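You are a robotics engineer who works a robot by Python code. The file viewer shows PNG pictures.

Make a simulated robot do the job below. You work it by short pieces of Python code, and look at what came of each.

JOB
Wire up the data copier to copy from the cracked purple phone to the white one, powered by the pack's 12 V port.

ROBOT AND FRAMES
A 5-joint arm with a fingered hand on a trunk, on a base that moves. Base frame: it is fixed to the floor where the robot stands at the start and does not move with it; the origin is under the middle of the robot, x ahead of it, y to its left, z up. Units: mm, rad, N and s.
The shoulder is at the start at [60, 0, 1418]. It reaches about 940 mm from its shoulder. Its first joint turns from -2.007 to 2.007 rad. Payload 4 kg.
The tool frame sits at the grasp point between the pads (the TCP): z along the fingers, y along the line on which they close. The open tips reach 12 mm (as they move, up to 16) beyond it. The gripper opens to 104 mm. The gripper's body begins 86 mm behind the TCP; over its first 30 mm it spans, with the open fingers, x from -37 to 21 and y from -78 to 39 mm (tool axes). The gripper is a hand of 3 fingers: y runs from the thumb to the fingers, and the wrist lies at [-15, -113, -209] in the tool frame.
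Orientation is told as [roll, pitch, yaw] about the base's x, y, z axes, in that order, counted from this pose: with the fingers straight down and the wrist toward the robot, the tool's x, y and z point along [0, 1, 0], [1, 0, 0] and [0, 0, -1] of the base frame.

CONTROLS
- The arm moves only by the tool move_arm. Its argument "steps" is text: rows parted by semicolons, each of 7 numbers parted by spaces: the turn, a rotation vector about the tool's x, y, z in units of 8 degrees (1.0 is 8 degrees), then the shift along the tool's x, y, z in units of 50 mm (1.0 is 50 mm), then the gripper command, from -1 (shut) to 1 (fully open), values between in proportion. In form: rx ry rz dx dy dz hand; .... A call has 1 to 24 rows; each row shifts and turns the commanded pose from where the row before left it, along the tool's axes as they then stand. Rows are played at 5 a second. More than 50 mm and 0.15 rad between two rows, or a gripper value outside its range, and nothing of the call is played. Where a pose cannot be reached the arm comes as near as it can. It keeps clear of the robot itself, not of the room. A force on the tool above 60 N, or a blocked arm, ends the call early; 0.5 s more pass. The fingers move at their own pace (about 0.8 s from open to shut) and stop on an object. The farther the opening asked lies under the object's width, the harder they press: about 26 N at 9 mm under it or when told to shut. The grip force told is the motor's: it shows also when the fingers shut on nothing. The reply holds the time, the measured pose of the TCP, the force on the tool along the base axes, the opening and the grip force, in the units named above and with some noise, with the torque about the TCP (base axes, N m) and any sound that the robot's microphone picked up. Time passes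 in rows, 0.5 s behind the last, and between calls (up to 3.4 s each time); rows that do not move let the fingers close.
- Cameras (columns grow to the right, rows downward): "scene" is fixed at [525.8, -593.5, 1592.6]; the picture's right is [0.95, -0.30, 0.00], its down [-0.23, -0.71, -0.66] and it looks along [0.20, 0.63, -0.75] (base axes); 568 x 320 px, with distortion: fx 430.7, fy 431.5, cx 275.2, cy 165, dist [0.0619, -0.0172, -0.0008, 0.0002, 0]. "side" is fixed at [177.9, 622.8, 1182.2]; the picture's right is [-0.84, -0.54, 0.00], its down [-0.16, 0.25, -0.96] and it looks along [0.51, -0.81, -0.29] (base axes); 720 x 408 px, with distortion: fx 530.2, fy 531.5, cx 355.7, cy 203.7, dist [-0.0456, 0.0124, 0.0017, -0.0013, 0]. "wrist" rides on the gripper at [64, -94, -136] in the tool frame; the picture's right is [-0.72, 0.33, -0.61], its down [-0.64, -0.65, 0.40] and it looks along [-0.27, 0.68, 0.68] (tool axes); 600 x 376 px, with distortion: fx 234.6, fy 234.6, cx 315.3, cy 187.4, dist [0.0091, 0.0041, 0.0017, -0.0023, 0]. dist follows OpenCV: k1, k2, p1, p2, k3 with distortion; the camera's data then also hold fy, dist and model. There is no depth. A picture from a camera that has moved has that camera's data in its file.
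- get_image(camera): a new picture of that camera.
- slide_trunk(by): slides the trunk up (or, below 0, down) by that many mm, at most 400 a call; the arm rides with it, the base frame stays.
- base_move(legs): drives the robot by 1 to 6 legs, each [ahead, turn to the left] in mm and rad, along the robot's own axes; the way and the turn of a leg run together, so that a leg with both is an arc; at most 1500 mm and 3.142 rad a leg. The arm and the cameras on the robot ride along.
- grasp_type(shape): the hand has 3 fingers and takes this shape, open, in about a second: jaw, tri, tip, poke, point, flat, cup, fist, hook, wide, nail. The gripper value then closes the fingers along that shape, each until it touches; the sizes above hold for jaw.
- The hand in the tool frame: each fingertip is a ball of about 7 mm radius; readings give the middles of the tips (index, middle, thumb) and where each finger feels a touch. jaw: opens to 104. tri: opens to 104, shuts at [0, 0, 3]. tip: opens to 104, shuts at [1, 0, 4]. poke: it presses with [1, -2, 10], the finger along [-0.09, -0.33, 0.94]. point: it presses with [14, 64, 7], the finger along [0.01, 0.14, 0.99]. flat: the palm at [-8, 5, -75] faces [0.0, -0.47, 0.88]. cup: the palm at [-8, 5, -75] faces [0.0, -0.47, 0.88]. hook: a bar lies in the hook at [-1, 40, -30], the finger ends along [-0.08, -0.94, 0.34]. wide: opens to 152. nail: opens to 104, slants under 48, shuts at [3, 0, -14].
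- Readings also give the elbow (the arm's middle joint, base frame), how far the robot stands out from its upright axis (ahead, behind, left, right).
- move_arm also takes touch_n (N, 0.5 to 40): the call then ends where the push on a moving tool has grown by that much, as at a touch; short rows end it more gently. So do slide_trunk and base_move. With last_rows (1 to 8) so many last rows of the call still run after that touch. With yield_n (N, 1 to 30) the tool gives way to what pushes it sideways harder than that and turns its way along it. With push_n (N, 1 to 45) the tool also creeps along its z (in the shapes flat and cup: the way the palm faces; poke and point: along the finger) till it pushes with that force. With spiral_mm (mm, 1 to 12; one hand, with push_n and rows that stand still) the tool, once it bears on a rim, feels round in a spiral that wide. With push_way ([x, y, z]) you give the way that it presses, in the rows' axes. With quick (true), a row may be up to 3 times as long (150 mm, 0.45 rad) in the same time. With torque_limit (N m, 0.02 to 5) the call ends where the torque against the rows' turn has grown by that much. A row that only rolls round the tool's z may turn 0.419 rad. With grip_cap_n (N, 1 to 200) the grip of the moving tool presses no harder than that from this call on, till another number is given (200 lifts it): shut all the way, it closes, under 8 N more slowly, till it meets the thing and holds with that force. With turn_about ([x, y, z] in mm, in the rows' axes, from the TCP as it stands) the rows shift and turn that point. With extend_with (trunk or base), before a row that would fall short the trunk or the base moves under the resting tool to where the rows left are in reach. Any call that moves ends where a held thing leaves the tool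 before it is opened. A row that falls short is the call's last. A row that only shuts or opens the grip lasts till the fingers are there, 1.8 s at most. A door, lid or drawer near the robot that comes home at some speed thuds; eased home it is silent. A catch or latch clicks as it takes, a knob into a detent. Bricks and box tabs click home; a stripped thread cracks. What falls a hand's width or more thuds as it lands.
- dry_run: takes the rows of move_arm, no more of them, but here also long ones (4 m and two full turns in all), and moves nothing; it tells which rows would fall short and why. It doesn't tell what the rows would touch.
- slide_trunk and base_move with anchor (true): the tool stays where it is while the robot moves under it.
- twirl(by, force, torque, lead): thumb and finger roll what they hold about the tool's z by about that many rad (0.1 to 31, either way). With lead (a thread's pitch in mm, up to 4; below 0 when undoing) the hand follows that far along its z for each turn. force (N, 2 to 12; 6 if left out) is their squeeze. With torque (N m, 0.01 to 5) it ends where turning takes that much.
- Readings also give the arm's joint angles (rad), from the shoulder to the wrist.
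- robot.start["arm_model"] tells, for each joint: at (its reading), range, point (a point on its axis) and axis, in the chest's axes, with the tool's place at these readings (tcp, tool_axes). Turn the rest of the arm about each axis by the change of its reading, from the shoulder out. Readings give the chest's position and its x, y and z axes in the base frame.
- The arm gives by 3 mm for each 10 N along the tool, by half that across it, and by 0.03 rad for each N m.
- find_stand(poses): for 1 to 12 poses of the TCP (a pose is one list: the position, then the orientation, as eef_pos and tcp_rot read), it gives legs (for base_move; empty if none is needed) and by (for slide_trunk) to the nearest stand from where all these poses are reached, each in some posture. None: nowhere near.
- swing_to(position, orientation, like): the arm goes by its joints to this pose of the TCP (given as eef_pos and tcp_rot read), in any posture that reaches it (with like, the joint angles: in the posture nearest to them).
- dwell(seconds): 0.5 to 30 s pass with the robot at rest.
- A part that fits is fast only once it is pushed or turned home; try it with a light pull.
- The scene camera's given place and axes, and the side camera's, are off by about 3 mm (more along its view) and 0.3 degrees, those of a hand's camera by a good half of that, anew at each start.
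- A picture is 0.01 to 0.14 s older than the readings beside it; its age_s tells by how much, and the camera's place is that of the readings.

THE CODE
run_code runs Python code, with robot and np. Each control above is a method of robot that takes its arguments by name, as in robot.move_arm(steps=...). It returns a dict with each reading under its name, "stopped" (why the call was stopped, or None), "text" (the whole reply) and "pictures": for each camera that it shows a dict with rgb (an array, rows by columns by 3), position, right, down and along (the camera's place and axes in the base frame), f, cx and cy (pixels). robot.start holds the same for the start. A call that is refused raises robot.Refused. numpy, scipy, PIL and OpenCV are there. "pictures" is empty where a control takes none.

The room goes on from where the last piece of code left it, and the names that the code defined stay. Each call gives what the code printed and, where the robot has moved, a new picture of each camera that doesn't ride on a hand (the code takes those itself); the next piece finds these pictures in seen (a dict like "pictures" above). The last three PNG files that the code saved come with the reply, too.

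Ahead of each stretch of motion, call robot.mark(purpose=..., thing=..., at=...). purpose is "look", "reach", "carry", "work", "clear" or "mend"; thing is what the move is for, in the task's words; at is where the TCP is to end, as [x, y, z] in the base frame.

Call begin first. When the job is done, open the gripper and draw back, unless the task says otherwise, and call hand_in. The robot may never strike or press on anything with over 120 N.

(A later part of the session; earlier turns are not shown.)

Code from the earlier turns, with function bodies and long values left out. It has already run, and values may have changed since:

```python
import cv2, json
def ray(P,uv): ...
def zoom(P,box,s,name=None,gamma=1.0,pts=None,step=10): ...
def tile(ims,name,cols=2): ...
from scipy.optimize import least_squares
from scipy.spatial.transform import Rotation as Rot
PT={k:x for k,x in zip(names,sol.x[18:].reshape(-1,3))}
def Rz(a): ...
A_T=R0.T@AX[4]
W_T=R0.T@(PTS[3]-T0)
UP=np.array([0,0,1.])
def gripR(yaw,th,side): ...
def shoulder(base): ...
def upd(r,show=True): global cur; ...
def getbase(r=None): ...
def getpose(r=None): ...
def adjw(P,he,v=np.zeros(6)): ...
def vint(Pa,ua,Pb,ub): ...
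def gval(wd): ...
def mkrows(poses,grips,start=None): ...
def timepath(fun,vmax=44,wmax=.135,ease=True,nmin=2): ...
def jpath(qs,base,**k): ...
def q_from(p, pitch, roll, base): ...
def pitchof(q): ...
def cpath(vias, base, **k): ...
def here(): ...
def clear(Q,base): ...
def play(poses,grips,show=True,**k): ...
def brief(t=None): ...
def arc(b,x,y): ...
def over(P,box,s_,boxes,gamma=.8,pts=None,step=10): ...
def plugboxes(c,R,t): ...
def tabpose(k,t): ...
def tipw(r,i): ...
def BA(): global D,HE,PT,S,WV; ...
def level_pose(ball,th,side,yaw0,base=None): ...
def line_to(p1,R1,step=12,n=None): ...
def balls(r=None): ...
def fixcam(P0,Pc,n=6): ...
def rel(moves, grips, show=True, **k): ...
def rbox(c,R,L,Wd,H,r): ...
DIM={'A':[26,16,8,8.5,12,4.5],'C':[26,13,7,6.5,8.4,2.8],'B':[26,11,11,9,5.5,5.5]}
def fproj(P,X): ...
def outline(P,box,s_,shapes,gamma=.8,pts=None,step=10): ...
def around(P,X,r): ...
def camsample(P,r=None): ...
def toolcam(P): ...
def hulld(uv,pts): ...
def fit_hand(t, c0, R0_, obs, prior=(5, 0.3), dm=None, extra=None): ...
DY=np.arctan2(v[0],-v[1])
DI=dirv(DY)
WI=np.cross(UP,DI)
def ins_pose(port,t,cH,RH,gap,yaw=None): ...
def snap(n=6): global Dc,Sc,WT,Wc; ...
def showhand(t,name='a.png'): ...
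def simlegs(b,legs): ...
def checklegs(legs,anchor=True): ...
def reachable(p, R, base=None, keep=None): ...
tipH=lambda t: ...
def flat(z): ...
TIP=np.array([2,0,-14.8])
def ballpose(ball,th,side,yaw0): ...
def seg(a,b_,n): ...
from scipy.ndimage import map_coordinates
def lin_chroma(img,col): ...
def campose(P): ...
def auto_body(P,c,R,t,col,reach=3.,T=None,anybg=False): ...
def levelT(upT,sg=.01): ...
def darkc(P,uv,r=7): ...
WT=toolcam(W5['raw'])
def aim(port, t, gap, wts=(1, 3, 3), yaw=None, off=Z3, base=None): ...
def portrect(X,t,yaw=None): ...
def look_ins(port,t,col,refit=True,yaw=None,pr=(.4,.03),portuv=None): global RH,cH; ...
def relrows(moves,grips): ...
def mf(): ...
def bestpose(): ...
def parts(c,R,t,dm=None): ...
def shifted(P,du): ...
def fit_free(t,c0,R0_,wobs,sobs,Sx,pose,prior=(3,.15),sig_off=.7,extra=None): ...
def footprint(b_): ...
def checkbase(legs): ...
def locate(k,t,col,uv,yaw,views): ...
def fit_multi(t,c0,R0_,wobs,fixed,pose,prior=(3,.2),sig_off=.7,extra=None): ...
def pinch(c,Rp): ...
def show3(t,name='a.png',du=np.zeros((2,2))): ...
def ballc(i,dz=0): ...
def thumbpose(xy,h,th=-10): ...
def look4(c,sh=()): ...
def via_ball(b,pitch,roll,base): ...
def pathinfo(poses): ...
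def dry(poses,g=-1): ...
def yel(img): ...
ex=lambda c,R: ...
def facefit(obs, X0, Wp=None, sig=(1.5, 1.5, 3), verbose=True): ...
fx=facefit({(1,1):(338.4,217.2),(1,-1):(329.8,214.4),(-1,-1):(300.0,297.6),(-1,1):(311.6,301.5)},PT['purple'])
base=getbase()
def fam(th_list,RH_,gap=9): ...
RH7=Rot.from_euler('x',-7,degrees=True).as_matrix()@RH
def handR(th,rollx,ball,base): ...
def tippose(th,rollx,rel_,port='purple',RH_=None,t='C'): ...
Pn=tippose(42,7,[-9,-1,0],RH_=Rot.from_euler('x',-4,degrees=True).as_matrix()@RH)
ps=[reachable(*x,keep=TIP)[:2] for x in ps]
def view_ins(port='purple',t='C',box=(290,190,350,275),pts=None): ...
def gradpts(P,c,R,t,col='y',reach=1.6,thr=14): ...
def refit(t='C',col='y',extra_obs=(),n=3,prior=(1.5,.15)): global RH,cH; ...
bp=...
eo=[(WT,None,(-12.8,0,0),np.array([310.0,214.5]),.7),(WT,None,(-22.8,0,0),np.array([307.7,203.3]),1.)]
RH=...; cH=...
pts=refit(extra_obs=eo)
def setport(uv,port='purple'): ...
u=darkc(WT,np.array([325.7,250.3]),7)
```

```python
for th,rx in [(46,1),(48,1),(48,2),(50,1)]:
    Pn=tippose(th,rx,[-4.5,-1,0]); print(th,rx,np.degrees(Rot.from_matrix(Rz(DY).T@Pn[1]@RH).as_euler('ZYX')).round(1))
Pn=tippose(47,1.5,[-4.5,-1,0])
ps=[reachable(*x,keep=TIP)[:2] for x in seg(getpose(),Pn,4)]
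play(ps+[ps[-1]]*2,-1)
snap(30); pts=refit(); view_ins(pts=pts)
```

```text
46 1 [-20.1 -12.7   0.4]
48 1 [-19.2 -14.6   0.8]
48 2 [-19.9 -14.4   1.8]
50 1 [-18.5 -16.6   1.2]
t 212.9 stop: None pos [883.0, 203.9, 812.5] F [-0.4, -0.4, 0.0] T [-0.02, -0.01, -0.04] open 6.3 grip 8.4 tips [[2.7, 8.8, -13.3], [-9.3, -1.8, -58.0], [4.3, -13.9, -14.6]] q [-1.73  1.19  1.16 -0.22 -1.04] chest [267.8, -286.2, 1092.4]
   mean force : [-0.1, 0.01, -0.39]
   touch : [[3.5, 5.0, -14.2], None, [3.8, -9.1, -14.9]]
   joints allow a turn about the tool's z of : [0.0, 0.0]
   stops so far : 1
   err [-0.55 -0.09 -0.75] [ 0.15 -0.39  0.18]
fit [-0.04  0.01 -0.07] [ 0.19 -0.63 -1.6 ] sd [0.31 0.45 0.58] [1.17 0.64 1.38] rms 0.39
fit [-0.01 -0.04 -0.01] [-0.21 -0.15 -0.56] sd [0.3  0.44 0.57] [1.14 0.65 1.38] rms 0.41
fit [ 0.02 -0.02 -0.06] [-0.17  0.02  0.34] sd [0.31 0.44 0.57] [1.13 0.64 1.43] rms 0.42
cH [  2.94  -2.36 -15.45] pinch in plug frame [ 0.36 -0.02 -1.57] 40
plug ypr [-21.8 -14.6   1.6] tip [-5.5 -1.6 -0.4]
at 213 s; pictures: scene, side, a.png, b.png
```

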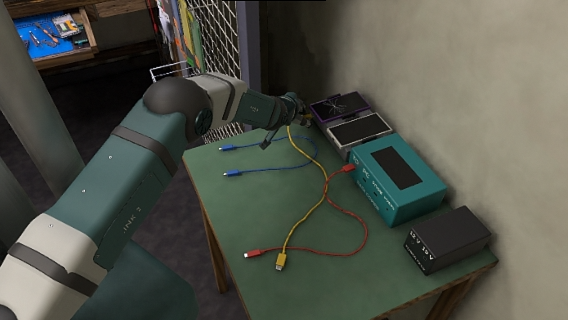

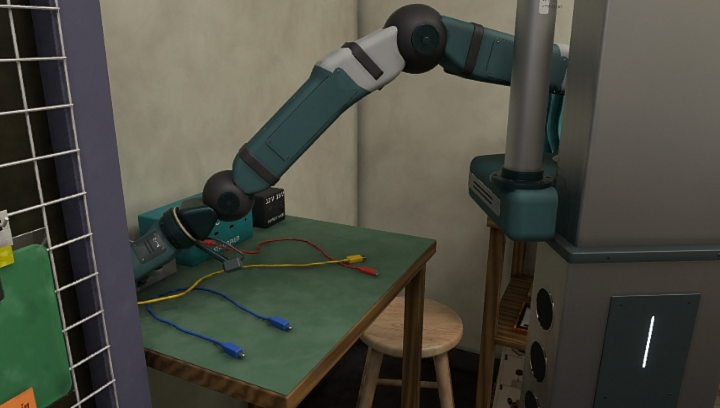

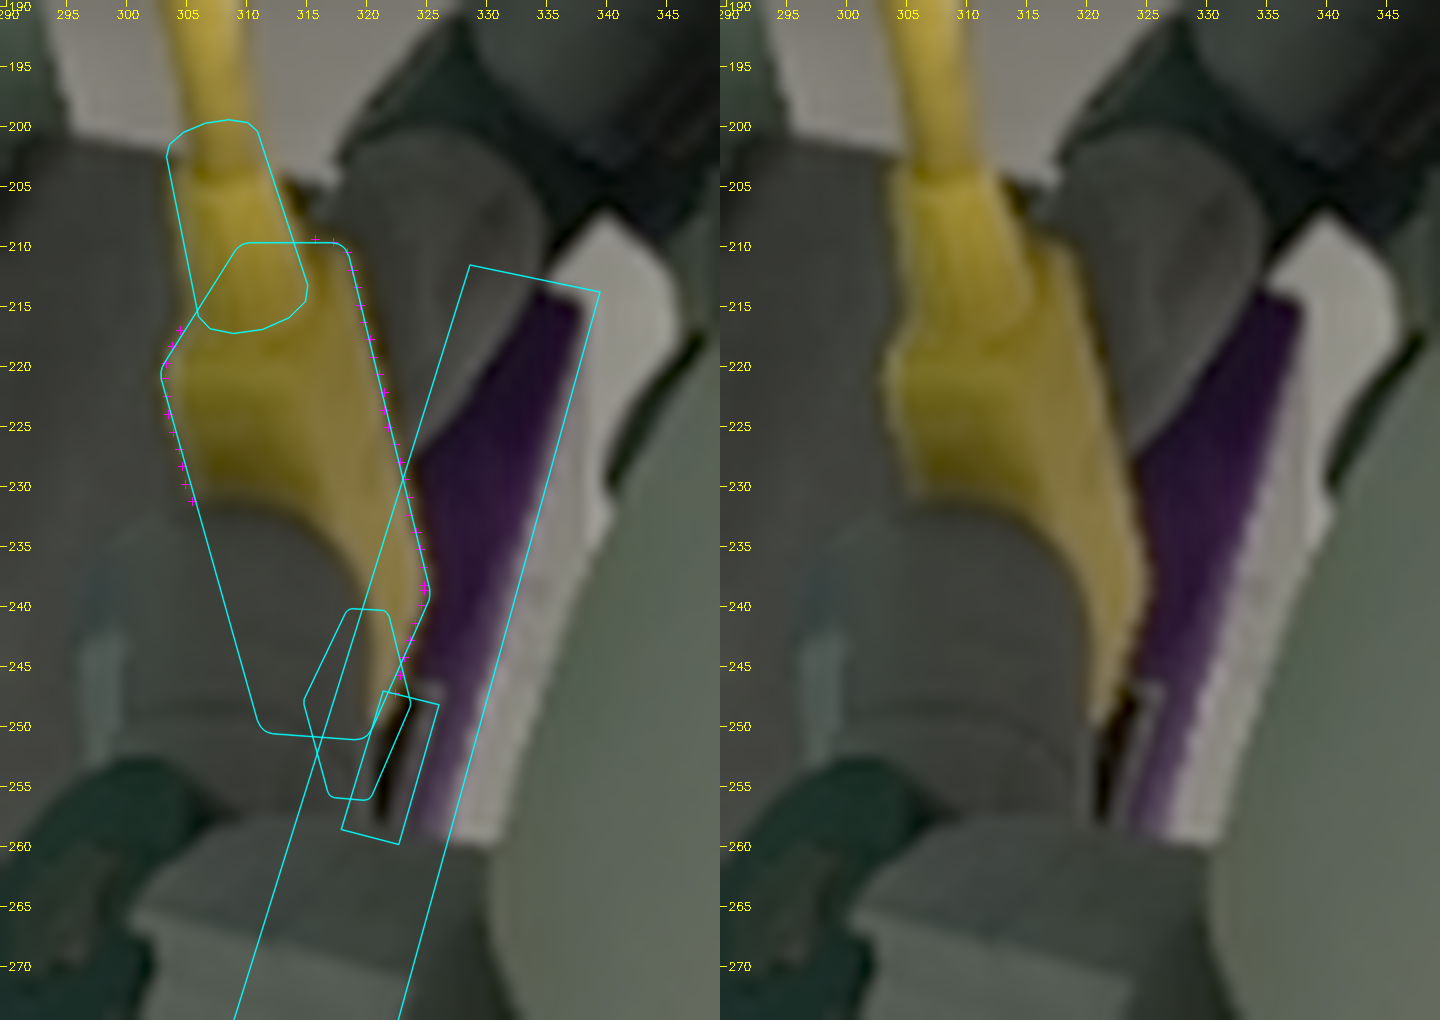

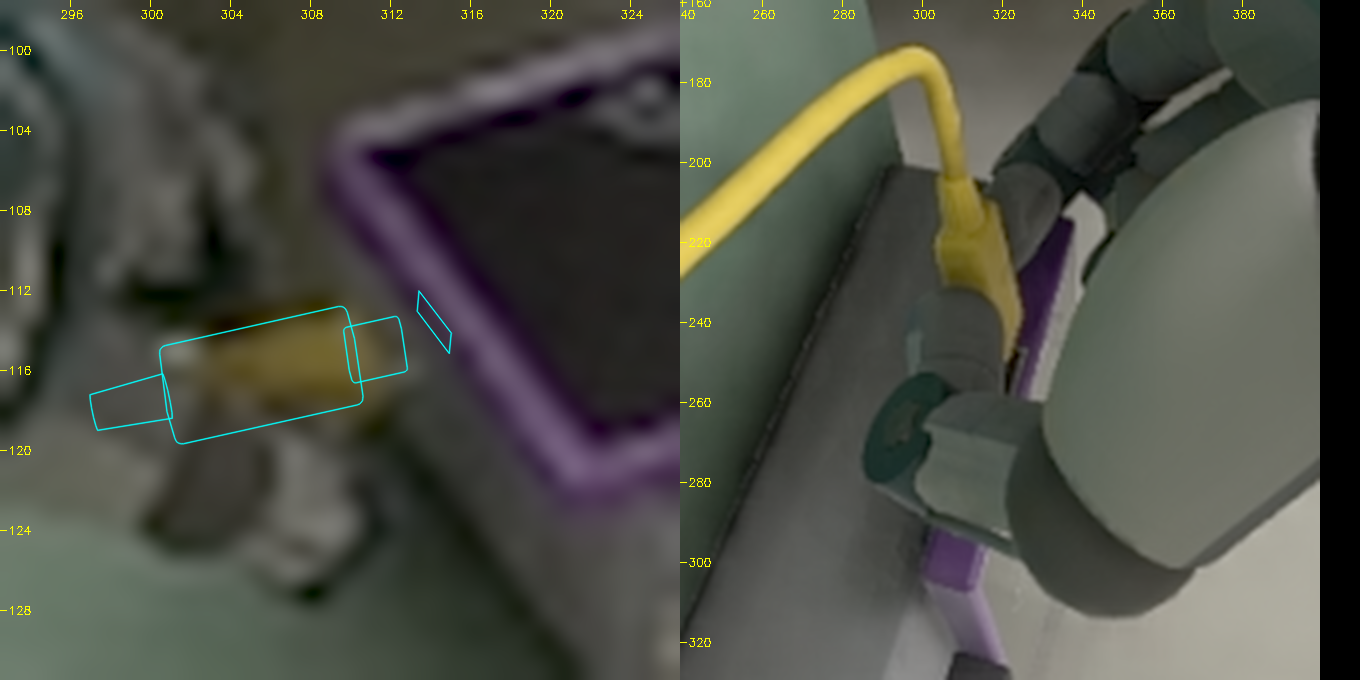

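```python
setport((321.1,252.8)); p,R=getpose(); e=Rz(DY).T@(p+R@tipH('C')-PT['purple']); print(e)
def mv(a,l,u): return np.r_[Rz(DY)@[a,l,u],0,0,0]
def relr(moves,grips=-1,dth=0,drx=0,**k):
    # steps of the pinch point in the port's axes, with the turn about the vertical that five joints need
    p,R=getpose(); p,R,_=reachable(p,R,keep=TIP); p0,R0_=getpose(); ps=[]; b=p0+R0_@TIP; n=len(moves)
    for m in moves:
        b=b+Rz(DY)@np.array(m[:3],float); R=R@Rot.from_euler('y',0).as_matrix()
        if len(m)>3: R=Rot.from_rotvec(-np.radians(m[3])*WI).as_matrix()@R
        if len(m)>4: R=Rot.from_rotvec(np.radians(m[4])*DI).as_matrix()@R
        p,R,_=reachable(b-R@TIP,R,keep=TIP); ps.append((p,R))
    if 'push_way' in k: k['push_way']=(R0_.T@np.array(k['push_way'],float)).round(4).tolist()
    return play(ps,grips,**k)
c1=np.array([1,-1.0-e[1],-0.2-e[2]])
relr([c1,[1,0,0]]+[[.8,0,0]]*8,touch_n=2)
snap(30); pts=refit(); view_ins(pts=pts)
```

```text
port shift [-0.19  0.14 -0.73]
[-5.3  -1.78  0.34]
t 214.8 stop: stopped in row 7: the force on the tool changed by as much as was asked; the commanded pose now lies on the row's line, as far along as the tool got pos [887.2, 205.9, 812.3] F [-2.5, -0.5, 0.2] T [0.0, 0.0, -0.02] open 6.7 grip 8.3 tips [[2.7, 8.8, -13.3], [-9.3, -1.8, -58.0], [4.3, -13.9, -14.6]] q [-1.73  1.2   1.13 -0.21 -1.04] chest [267.5, -286.2, 1092.4]
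   touch : [[3.6, 5.2, -14.5], None, [4.3, -8.4, -13.9]]
   joints allow a turn about the tool's z of : [0.0, 0.0]
   stops so far : 1
   stopped in row 7 : the force on the tool changed by as much as was asked; the commanded pose now lies on the row's line, as far along as the tool got
   err [-4.06  0.37  0.34] [0.   0.   0.26]
fit [ 0.2   0.17 -0.29] [ 0.71 -3.44 -0.83] sd [0.32 0.44 0.58] [1.3  0.72 1.45] rms 0.34
fit [ 0.17 -0.13 -0.39] [-1.79 -0.18  1.39] sd [0.3  0.44 0.56] [1.04 0.64 1.3 ] rms 0.48
fit [-0.03 -0.04  0.04] [ 0.4  -0.19 -1.07] sd [0.3  0.44 0.56] [1.14 0.68 1.44] rms 0.42
cH [  3.29  -2.36 -16.09] pinch in plug frame [ 0.84  0.18 -1.98] 40
plug ypr [-22.6 -18.4   1.1] tip [-2.  -0.2  1.5]
at 215 s; pictures: scene, side, a.png, b.png
```

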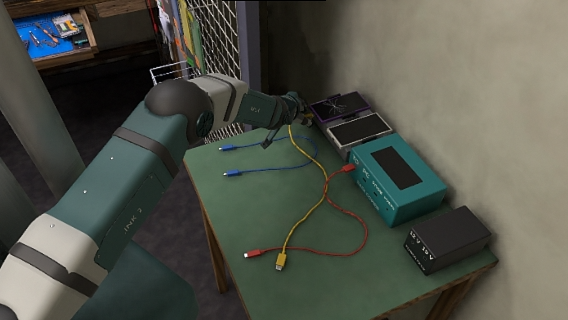

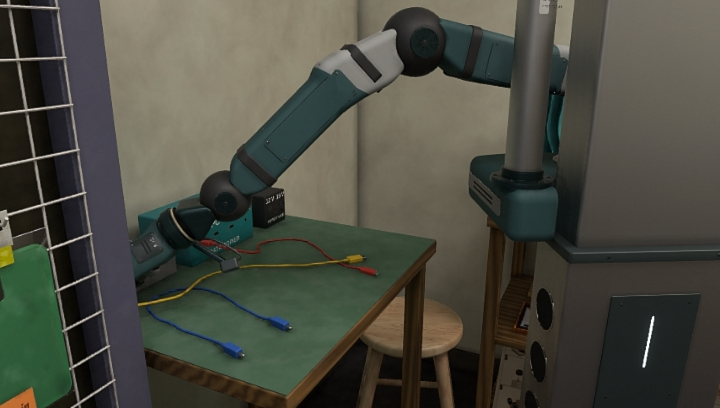

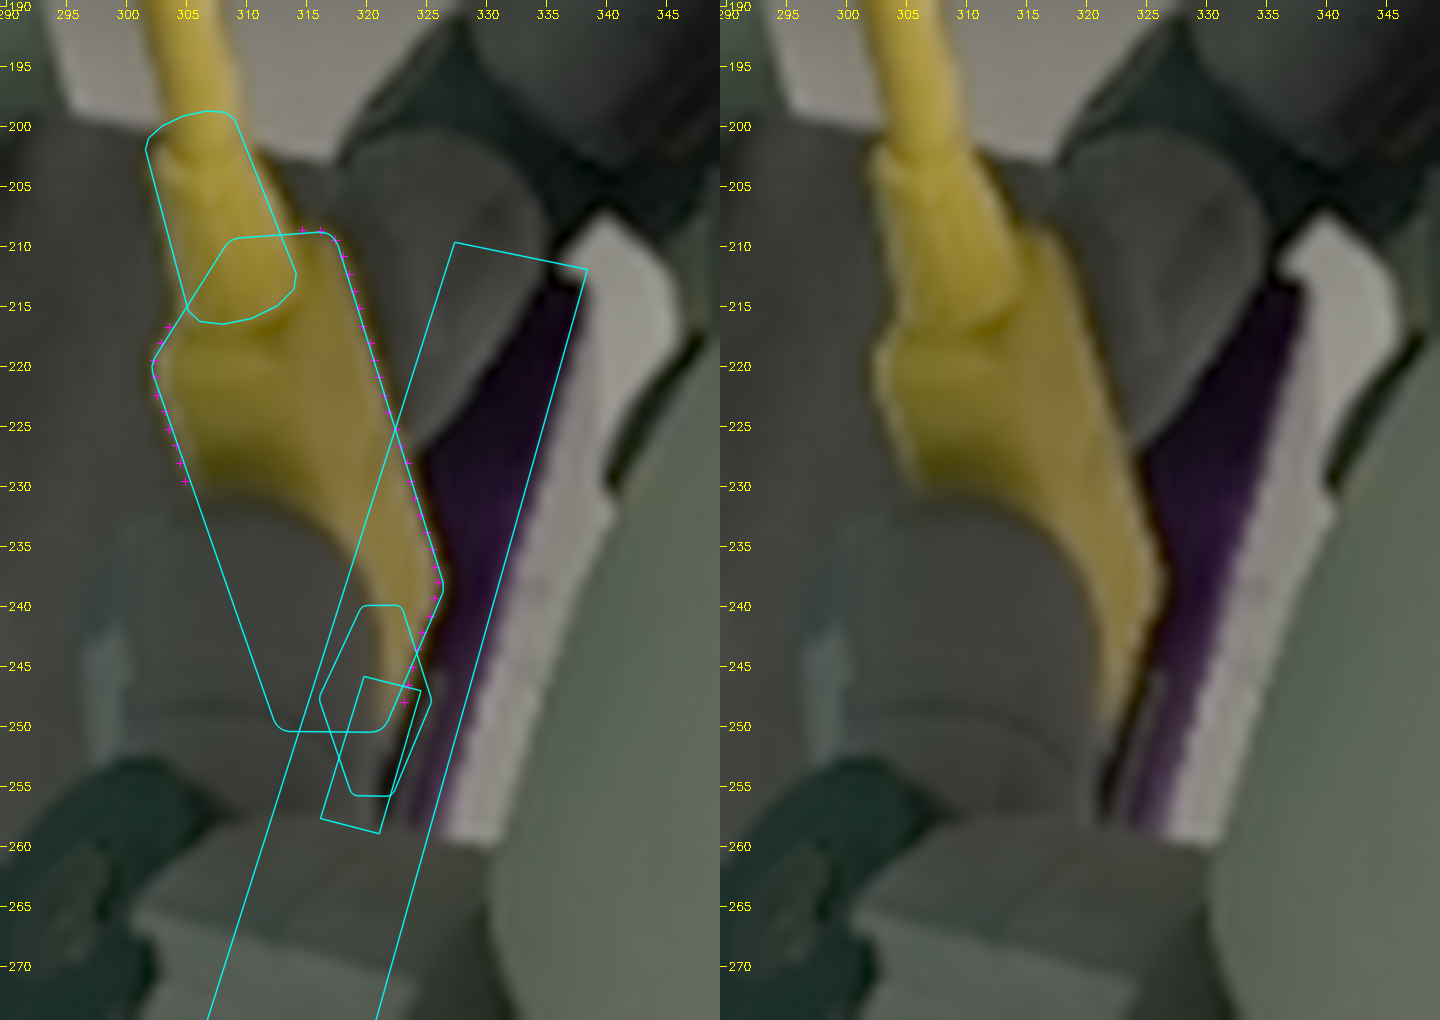

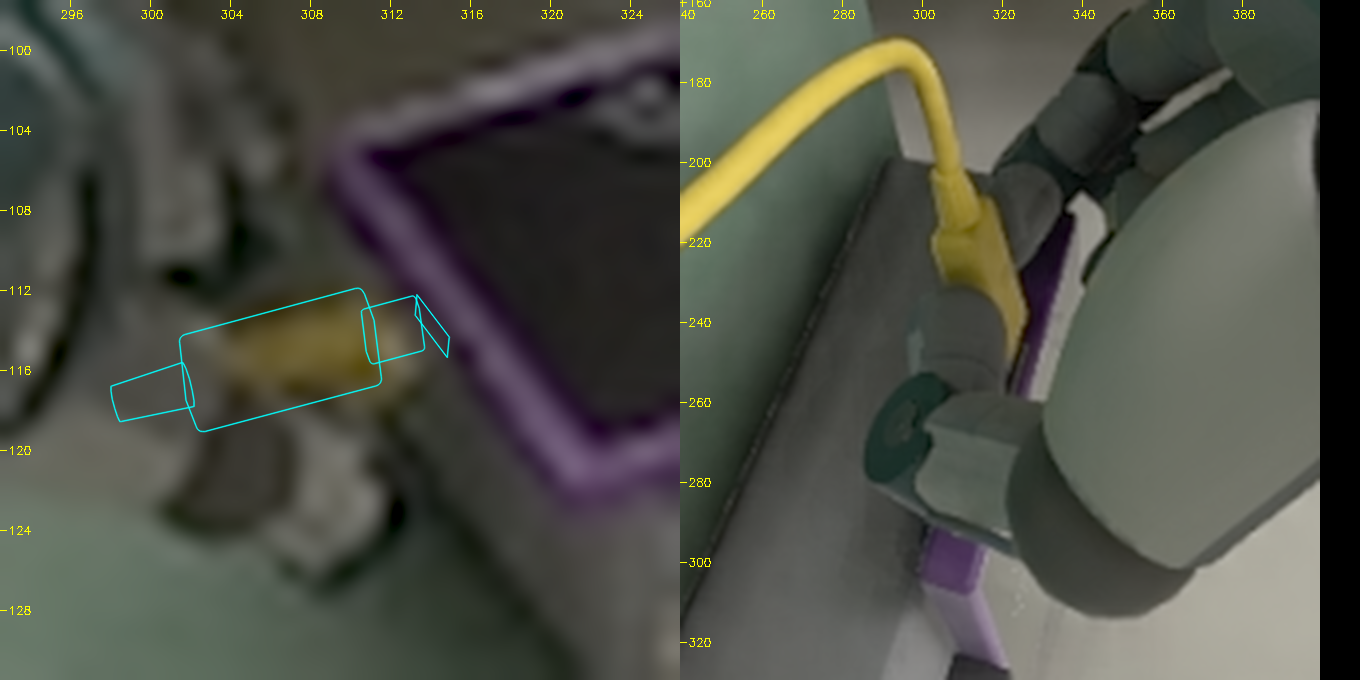

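```python
relr([[.2,-.4,.8],[.2,-.5,.8],[.2,-.7,.8],[.2,-.7,.7],[0,0,0]],push_n=3,push_way=DI)
snap(30); RH=RH@Rot.from_euler('ZY',[4,7],degrees=True).as_matrix(); pts=refit(n=5); view_ins(pts=pts)
```

```text
t 216.1 stop: None pos [886.7, 203.4, 815.3] F [-3.2, 0.7, -1.6] T [-0.01, -0.07, 0.0] open 6.8 grip 8.3 tips [[2.7, 8.8, -13.3], [-9.3, -1.8, -58.0], [4.3, -13.9, -14.6]] q [-1.72  1.19  1.14 -0.21 -1.04] chest [267.7, -285.9, 1092.4]
   touch : [[2.4, 4.7, -12.0], None, [2.8, -8.5, -11.5]]
   joints allow a turn about the tool's z of : [0.0, 0.0]
   stops so far : 1
   err [-1.55 -0.26 -0.1 ] [-0.17  0.01 -0.01]
fit [-0.08  0.32 -0.  ] [-0.87  0.92 -1.7 ] sd [0.31 0.46 0.58] [1.05 0.6  1.61] rms 0.46
fit [-0.14  0.08  0.25] [0.55 0.21 0.18] sd [0.31 0.46 0.59] [1.12 0.63 1.62] rms 0.47
fit [ 0.01  0.01 -0.  ] [-0.04  0.   -0.23] sd [0.32 0.46 0.59] [1.13 0.64 1.74] rms 0.47
fit [-0.01 -0.04 -0.  ] [ 0.1  -0.02 -0.18] sd [0.32 0.46 0.59] [1.12 0.64 1.66] rms 0.46
fit [-0.01  0.03  0.02] [-0.09 -0.02 -0.06] sd [0.32 0.46 0.59] [1.13 0.64 1.72] rms 0.47
cH [  3.06  -1.96 -15.83] pinch in plug frame [ 0.86 -0.3  -1.8 ] 37
plug ypr [-20.6 -10.4  -0.3] tip [-1.5 -1.9  1.9]
at 216 s; pictures: scene, side, a.png, b.png
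```

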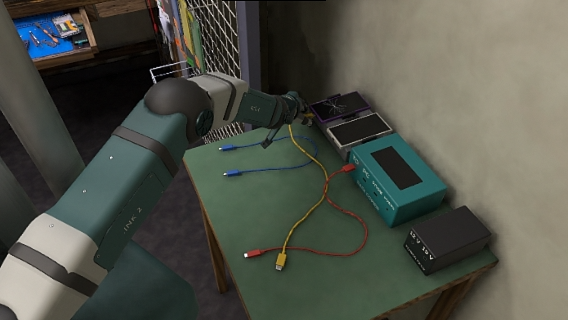

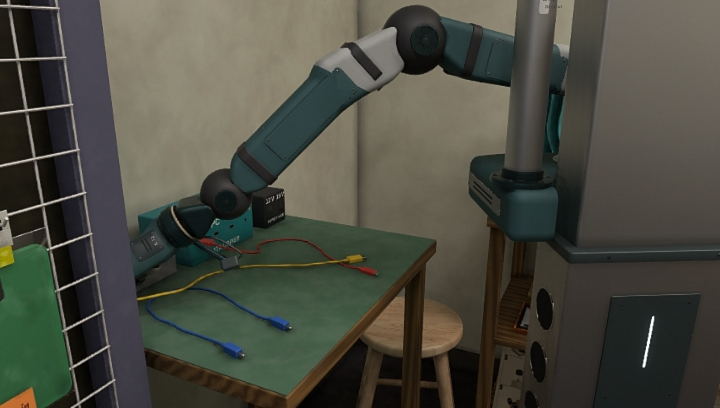

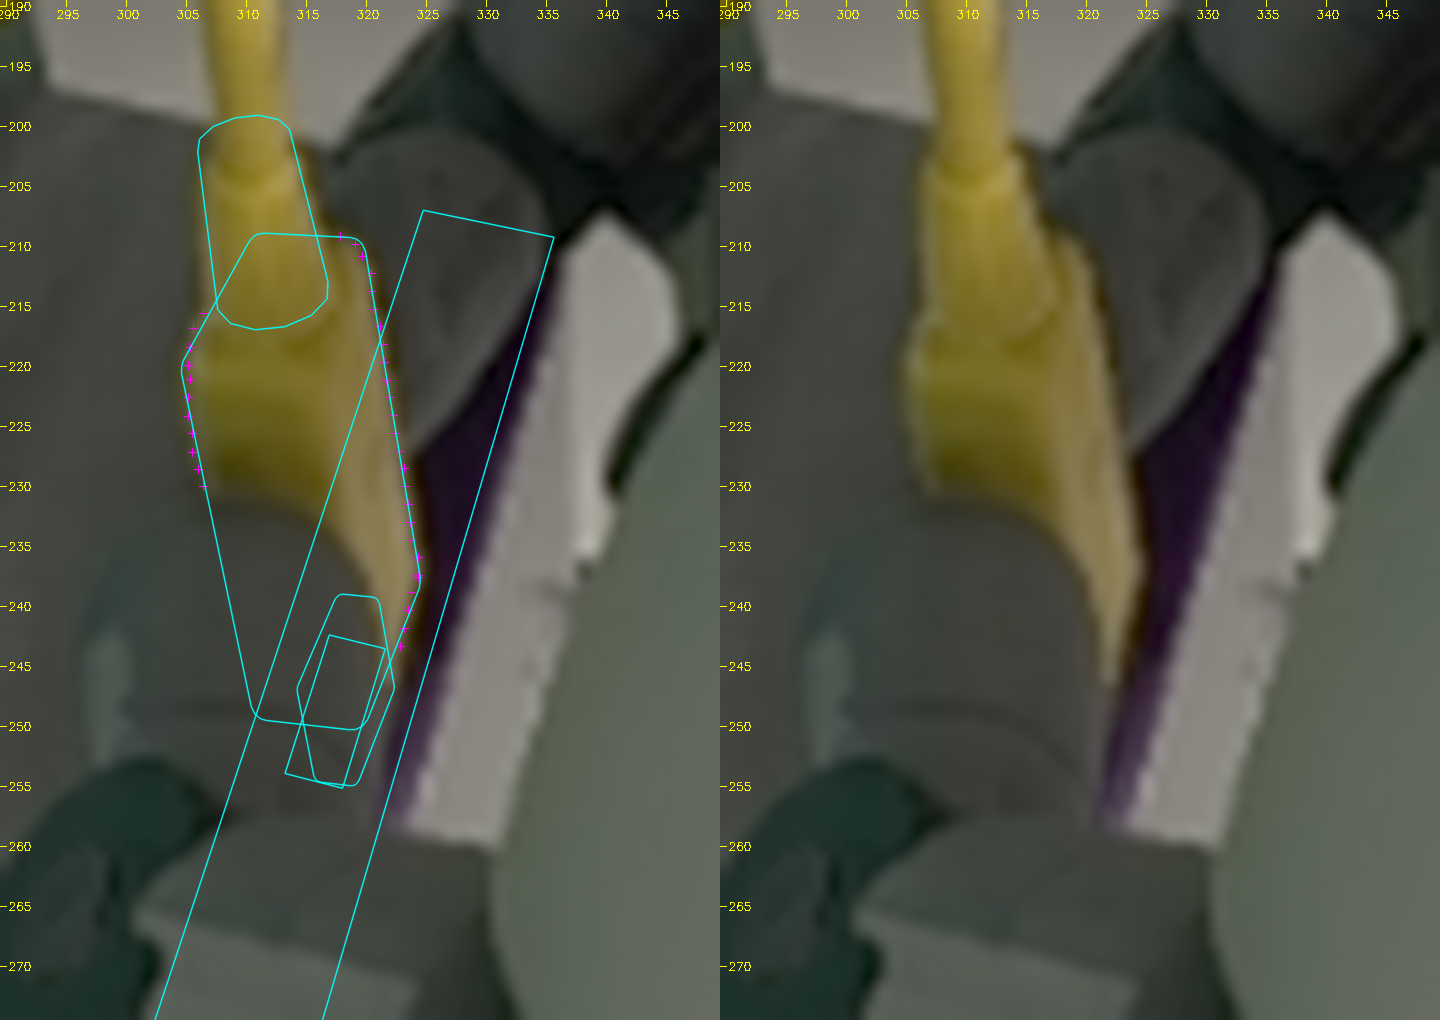

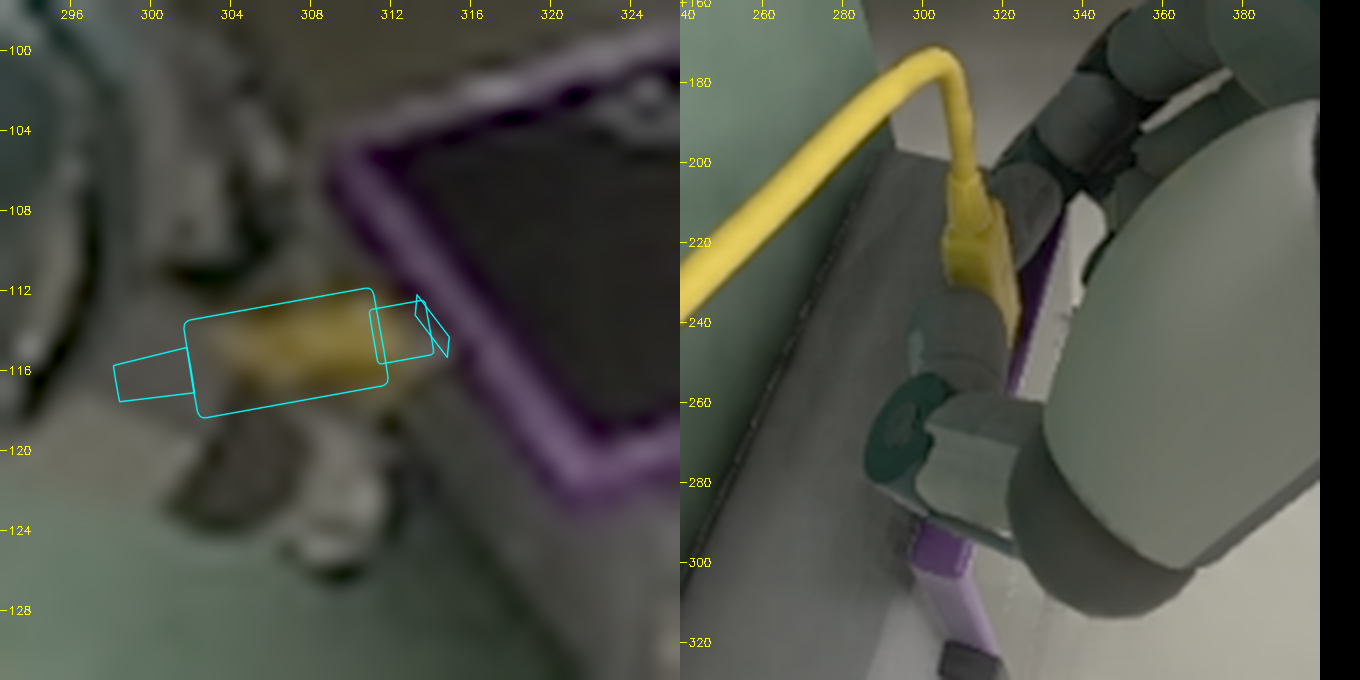

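```python
SN=[]
def keep(tag): SN.append(dict(tag=tag,WT=WT,Sc=Sc,cur=cur,cH=cH.copy(),RH=RH.copy()))
keep('p10')
relr([[.2,0,.8],[.2,0,.8],[.2,0,.8],[.2,0,.6],[0,0,0],[0,0,0]],push_n=3.5,push_way=DI)
snap(30); RH=RH@Rot.from_euler('ZY',[0,6],degrees=True).as_matrix(); pts=refit(n=4); view_ins(pts=pts); keep('p0')
```

```text
t 217.5 stop: None pos [886.4, 203.1, 818.4] F [-4.4, 0.4, -4.2] T [0.02, 0.0, -0.01] open 6.7 grip 7.9 tips [[2.7, 8.8, -13.3], [-9.3, -1.8, -58.0], [4.3, -13.9, -14.6]] q [-1.72  1.19  1.14 -0.2  -1.04] chest [267.7, -285.9, 1092.4]
   mean force : [-2.82, 1.2, -4.16]
   touch : [[1.9, 4.4, -12.3], None, [3.0, -9.2, -10.9]]
   joints allow a turn about the tool's z of : [0.0, 0.0]
   stops so far : 1
   err [-1.1  -0.41  0.1 ] [ 0.    0.11 -0.11]
fit [-0.34 -0.01  0.06] [-0.7   0.78 -1.4 ] sd [0.33 0.46 0.59] [1.03 0.65 2.29] rms 0.21
fit [-0.09  0.01  0.14] [ 0.29  0.07 -0.35] sd [0.33 0.47 0.59] [1.03 0.69 2.31] rms 0.18
fit [-0.03  0.02  0.05] [ 0.05 -0.04 -0.28] sd [0.34 0.47 0.59] [1.04 0.69 2.29] rms 0.19
fit [-0.02  0.    0.03] [-0.02 -0.07 -0.24] sd [0.34 0.47 0.59] [1.04 0.69 2.29] rms 0.19
cH [  2.59  -1.94 -15.56] pinch in plug frame [ 0.57 -0.39 -1.82] 33
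plug ypr [-23.   -3.6  -0.6] tip [-1.4 -3.   2.9]
at 218 s; pictures: scene, side, a.png, b.png
```

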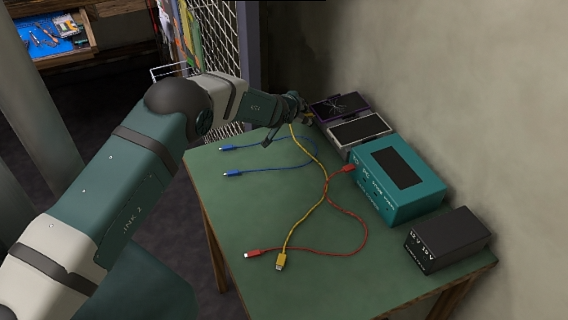

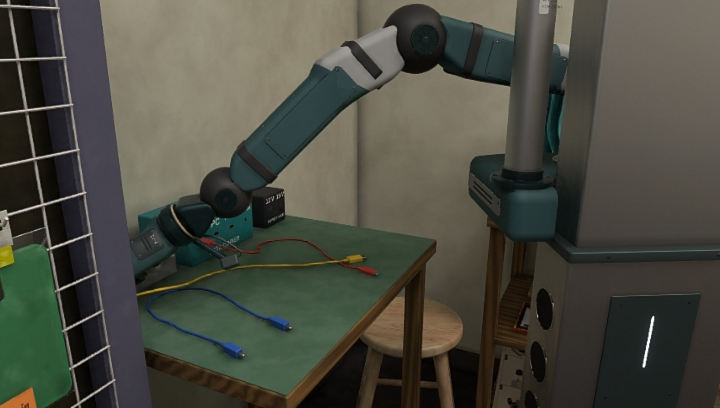

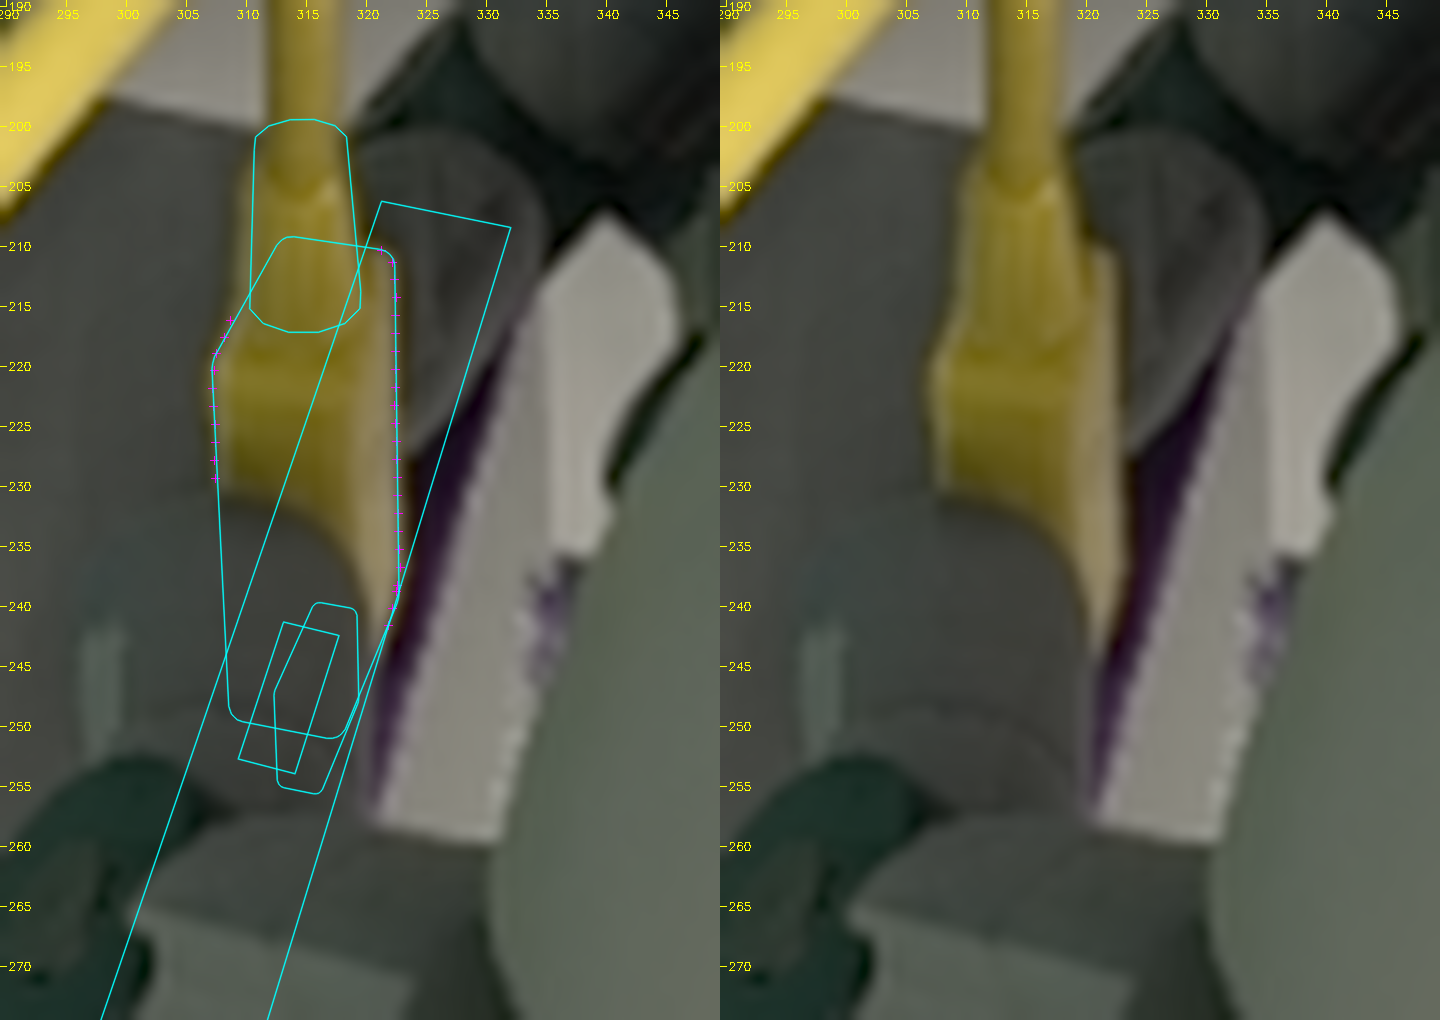

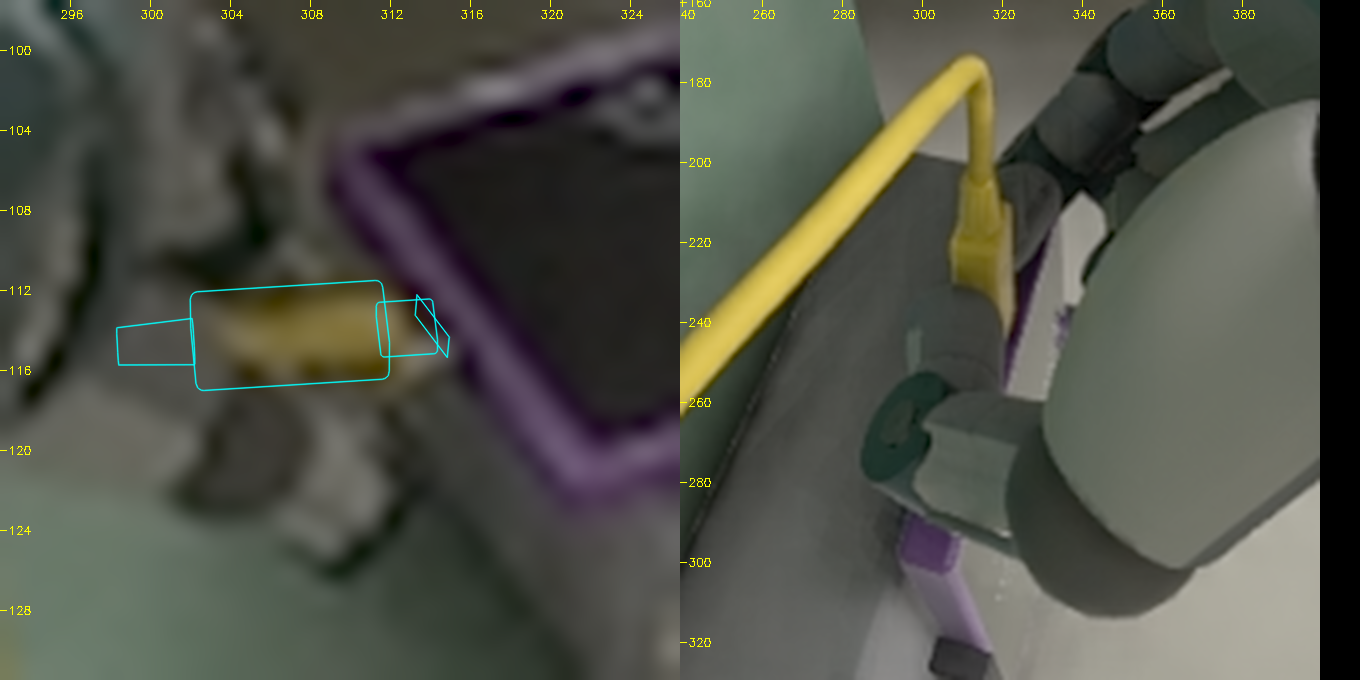

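```python
relr([[.1,.4,-.2,-1.5],[.2,.6,-.2,-1.5],[.2,.7,-.1,-1.5],[.2,.7,0,-1],[.2,.6,0,0],[0,0,0],[0,0,0]],push_n=4,push_way=DI)
print(mf())
snap(30); RH=RH@Rot.from_euler('ZY',[0,-4],degrees=True).as_matrix(); pts=refit(n=4); view_ins(pts=pts); keep('c1')
```

```text
t 219.1 stop: None pos [885.6, 203.5, 816.4] F [-3.2, -2.6, -1.9] T [0.04, -0.04, -0.03] open 6.6 grip 7.8 tips [[2.7, 8.8, -13.3], [-9.3, -1.8, -58.0], [3.7, -14.3, -14.7]] q [-1.72  1.2   1.07 -0.07 -0.97] chest [267.6, -286.3, 1092.4]
   mean force : [-3.6, -2.49, -2.68]
   touch : [[3.4, 5.2, -13.8], None, [2.2, -9.4, -11.3]]
   joints allow a turn about the tool's z of : [0.0, 0.0]
   stops so far : 1
   err [-0.47 -2.13 -0.38] [ 0.09 -0.11 -0.03]
[-3.86 -2.07 -2.68]
fit [ 0.03 -0.06 -0.26] [-0.11  0.06 -0.75] sd [0.32 0.45 0.58] [1.02 0.66 2.01] rms 0.27
fit [-0.   -0.04  0.  ] [-0.04  0.   -0.16] sd [0.31 0.45 0.57] [1.01 0.65 2.  ] rms 0.29
fit [ 0.02 -0.   -0.03] [0.03 0.02 0.42] sd [0.32 0.45 0.58] [1.01 0.64 2.05] rms 0.28
fit [-0.   -0.01  0.02] [ 0.12  0.03 -0.55] sd [0.31 0.45 0.57] [1.01 0.65 1.98] rms 0.29
cH [  2.63  -2.05 -15.82] pinch in plug frame [ 0.86 -0.36 -1.8 ] 37
plug ypr [-26.   -2.5  -2.6] tip [-1.9 -3.1  2. ]
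at 219 s; pictures: scene, side, a.png, b.png
```

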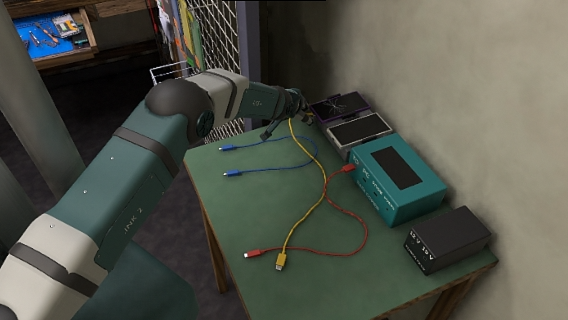

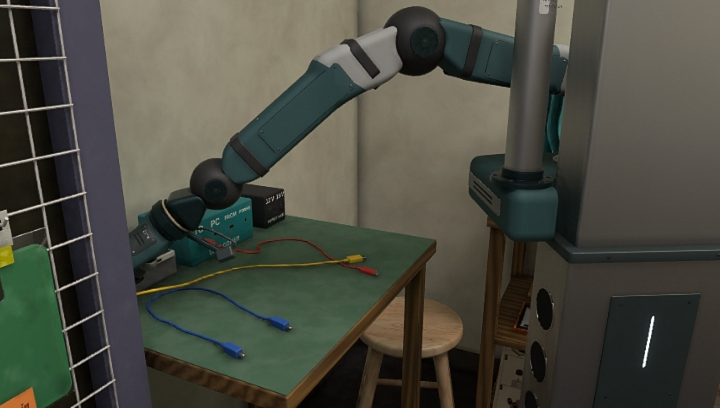

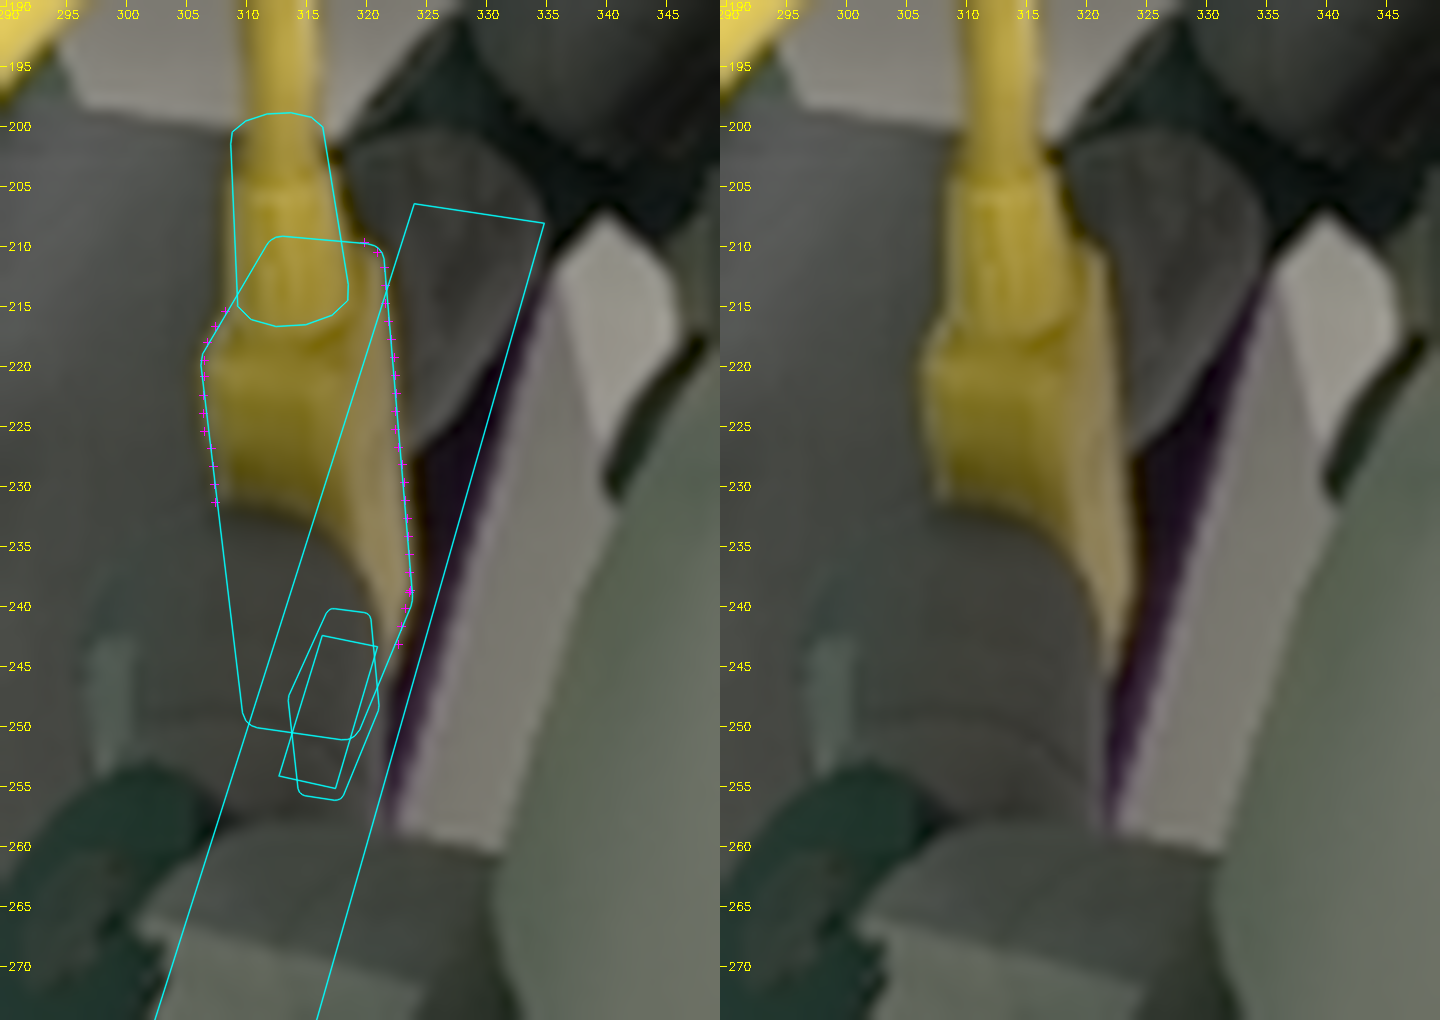

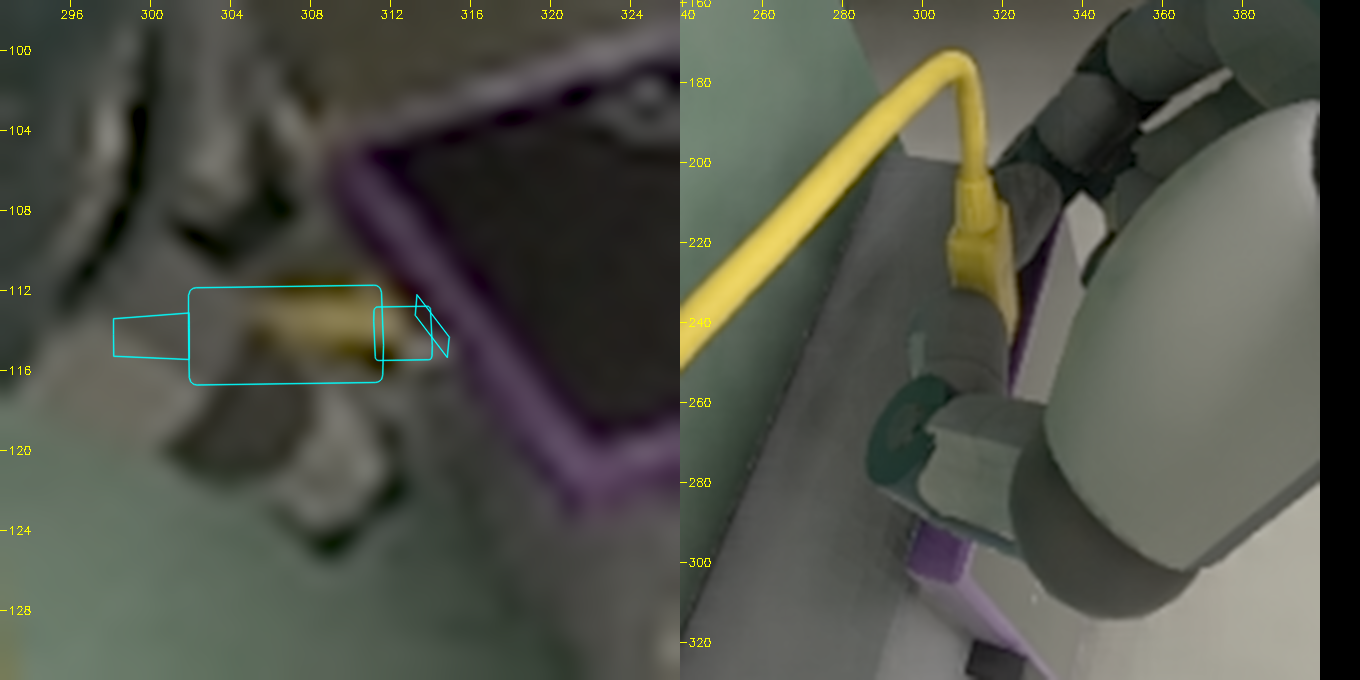

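```python
ims=[zoom(x['WT'],(288,283,320,313),14,gamma=.6,step=4) for x in SN]+[zoom(x['Sc'],(300,104,322,124),21,gamma=.6,step=2) for x in SN]
tile(ims,'a.png',3)
```

```text
at 219 s; pictures: a.png
```

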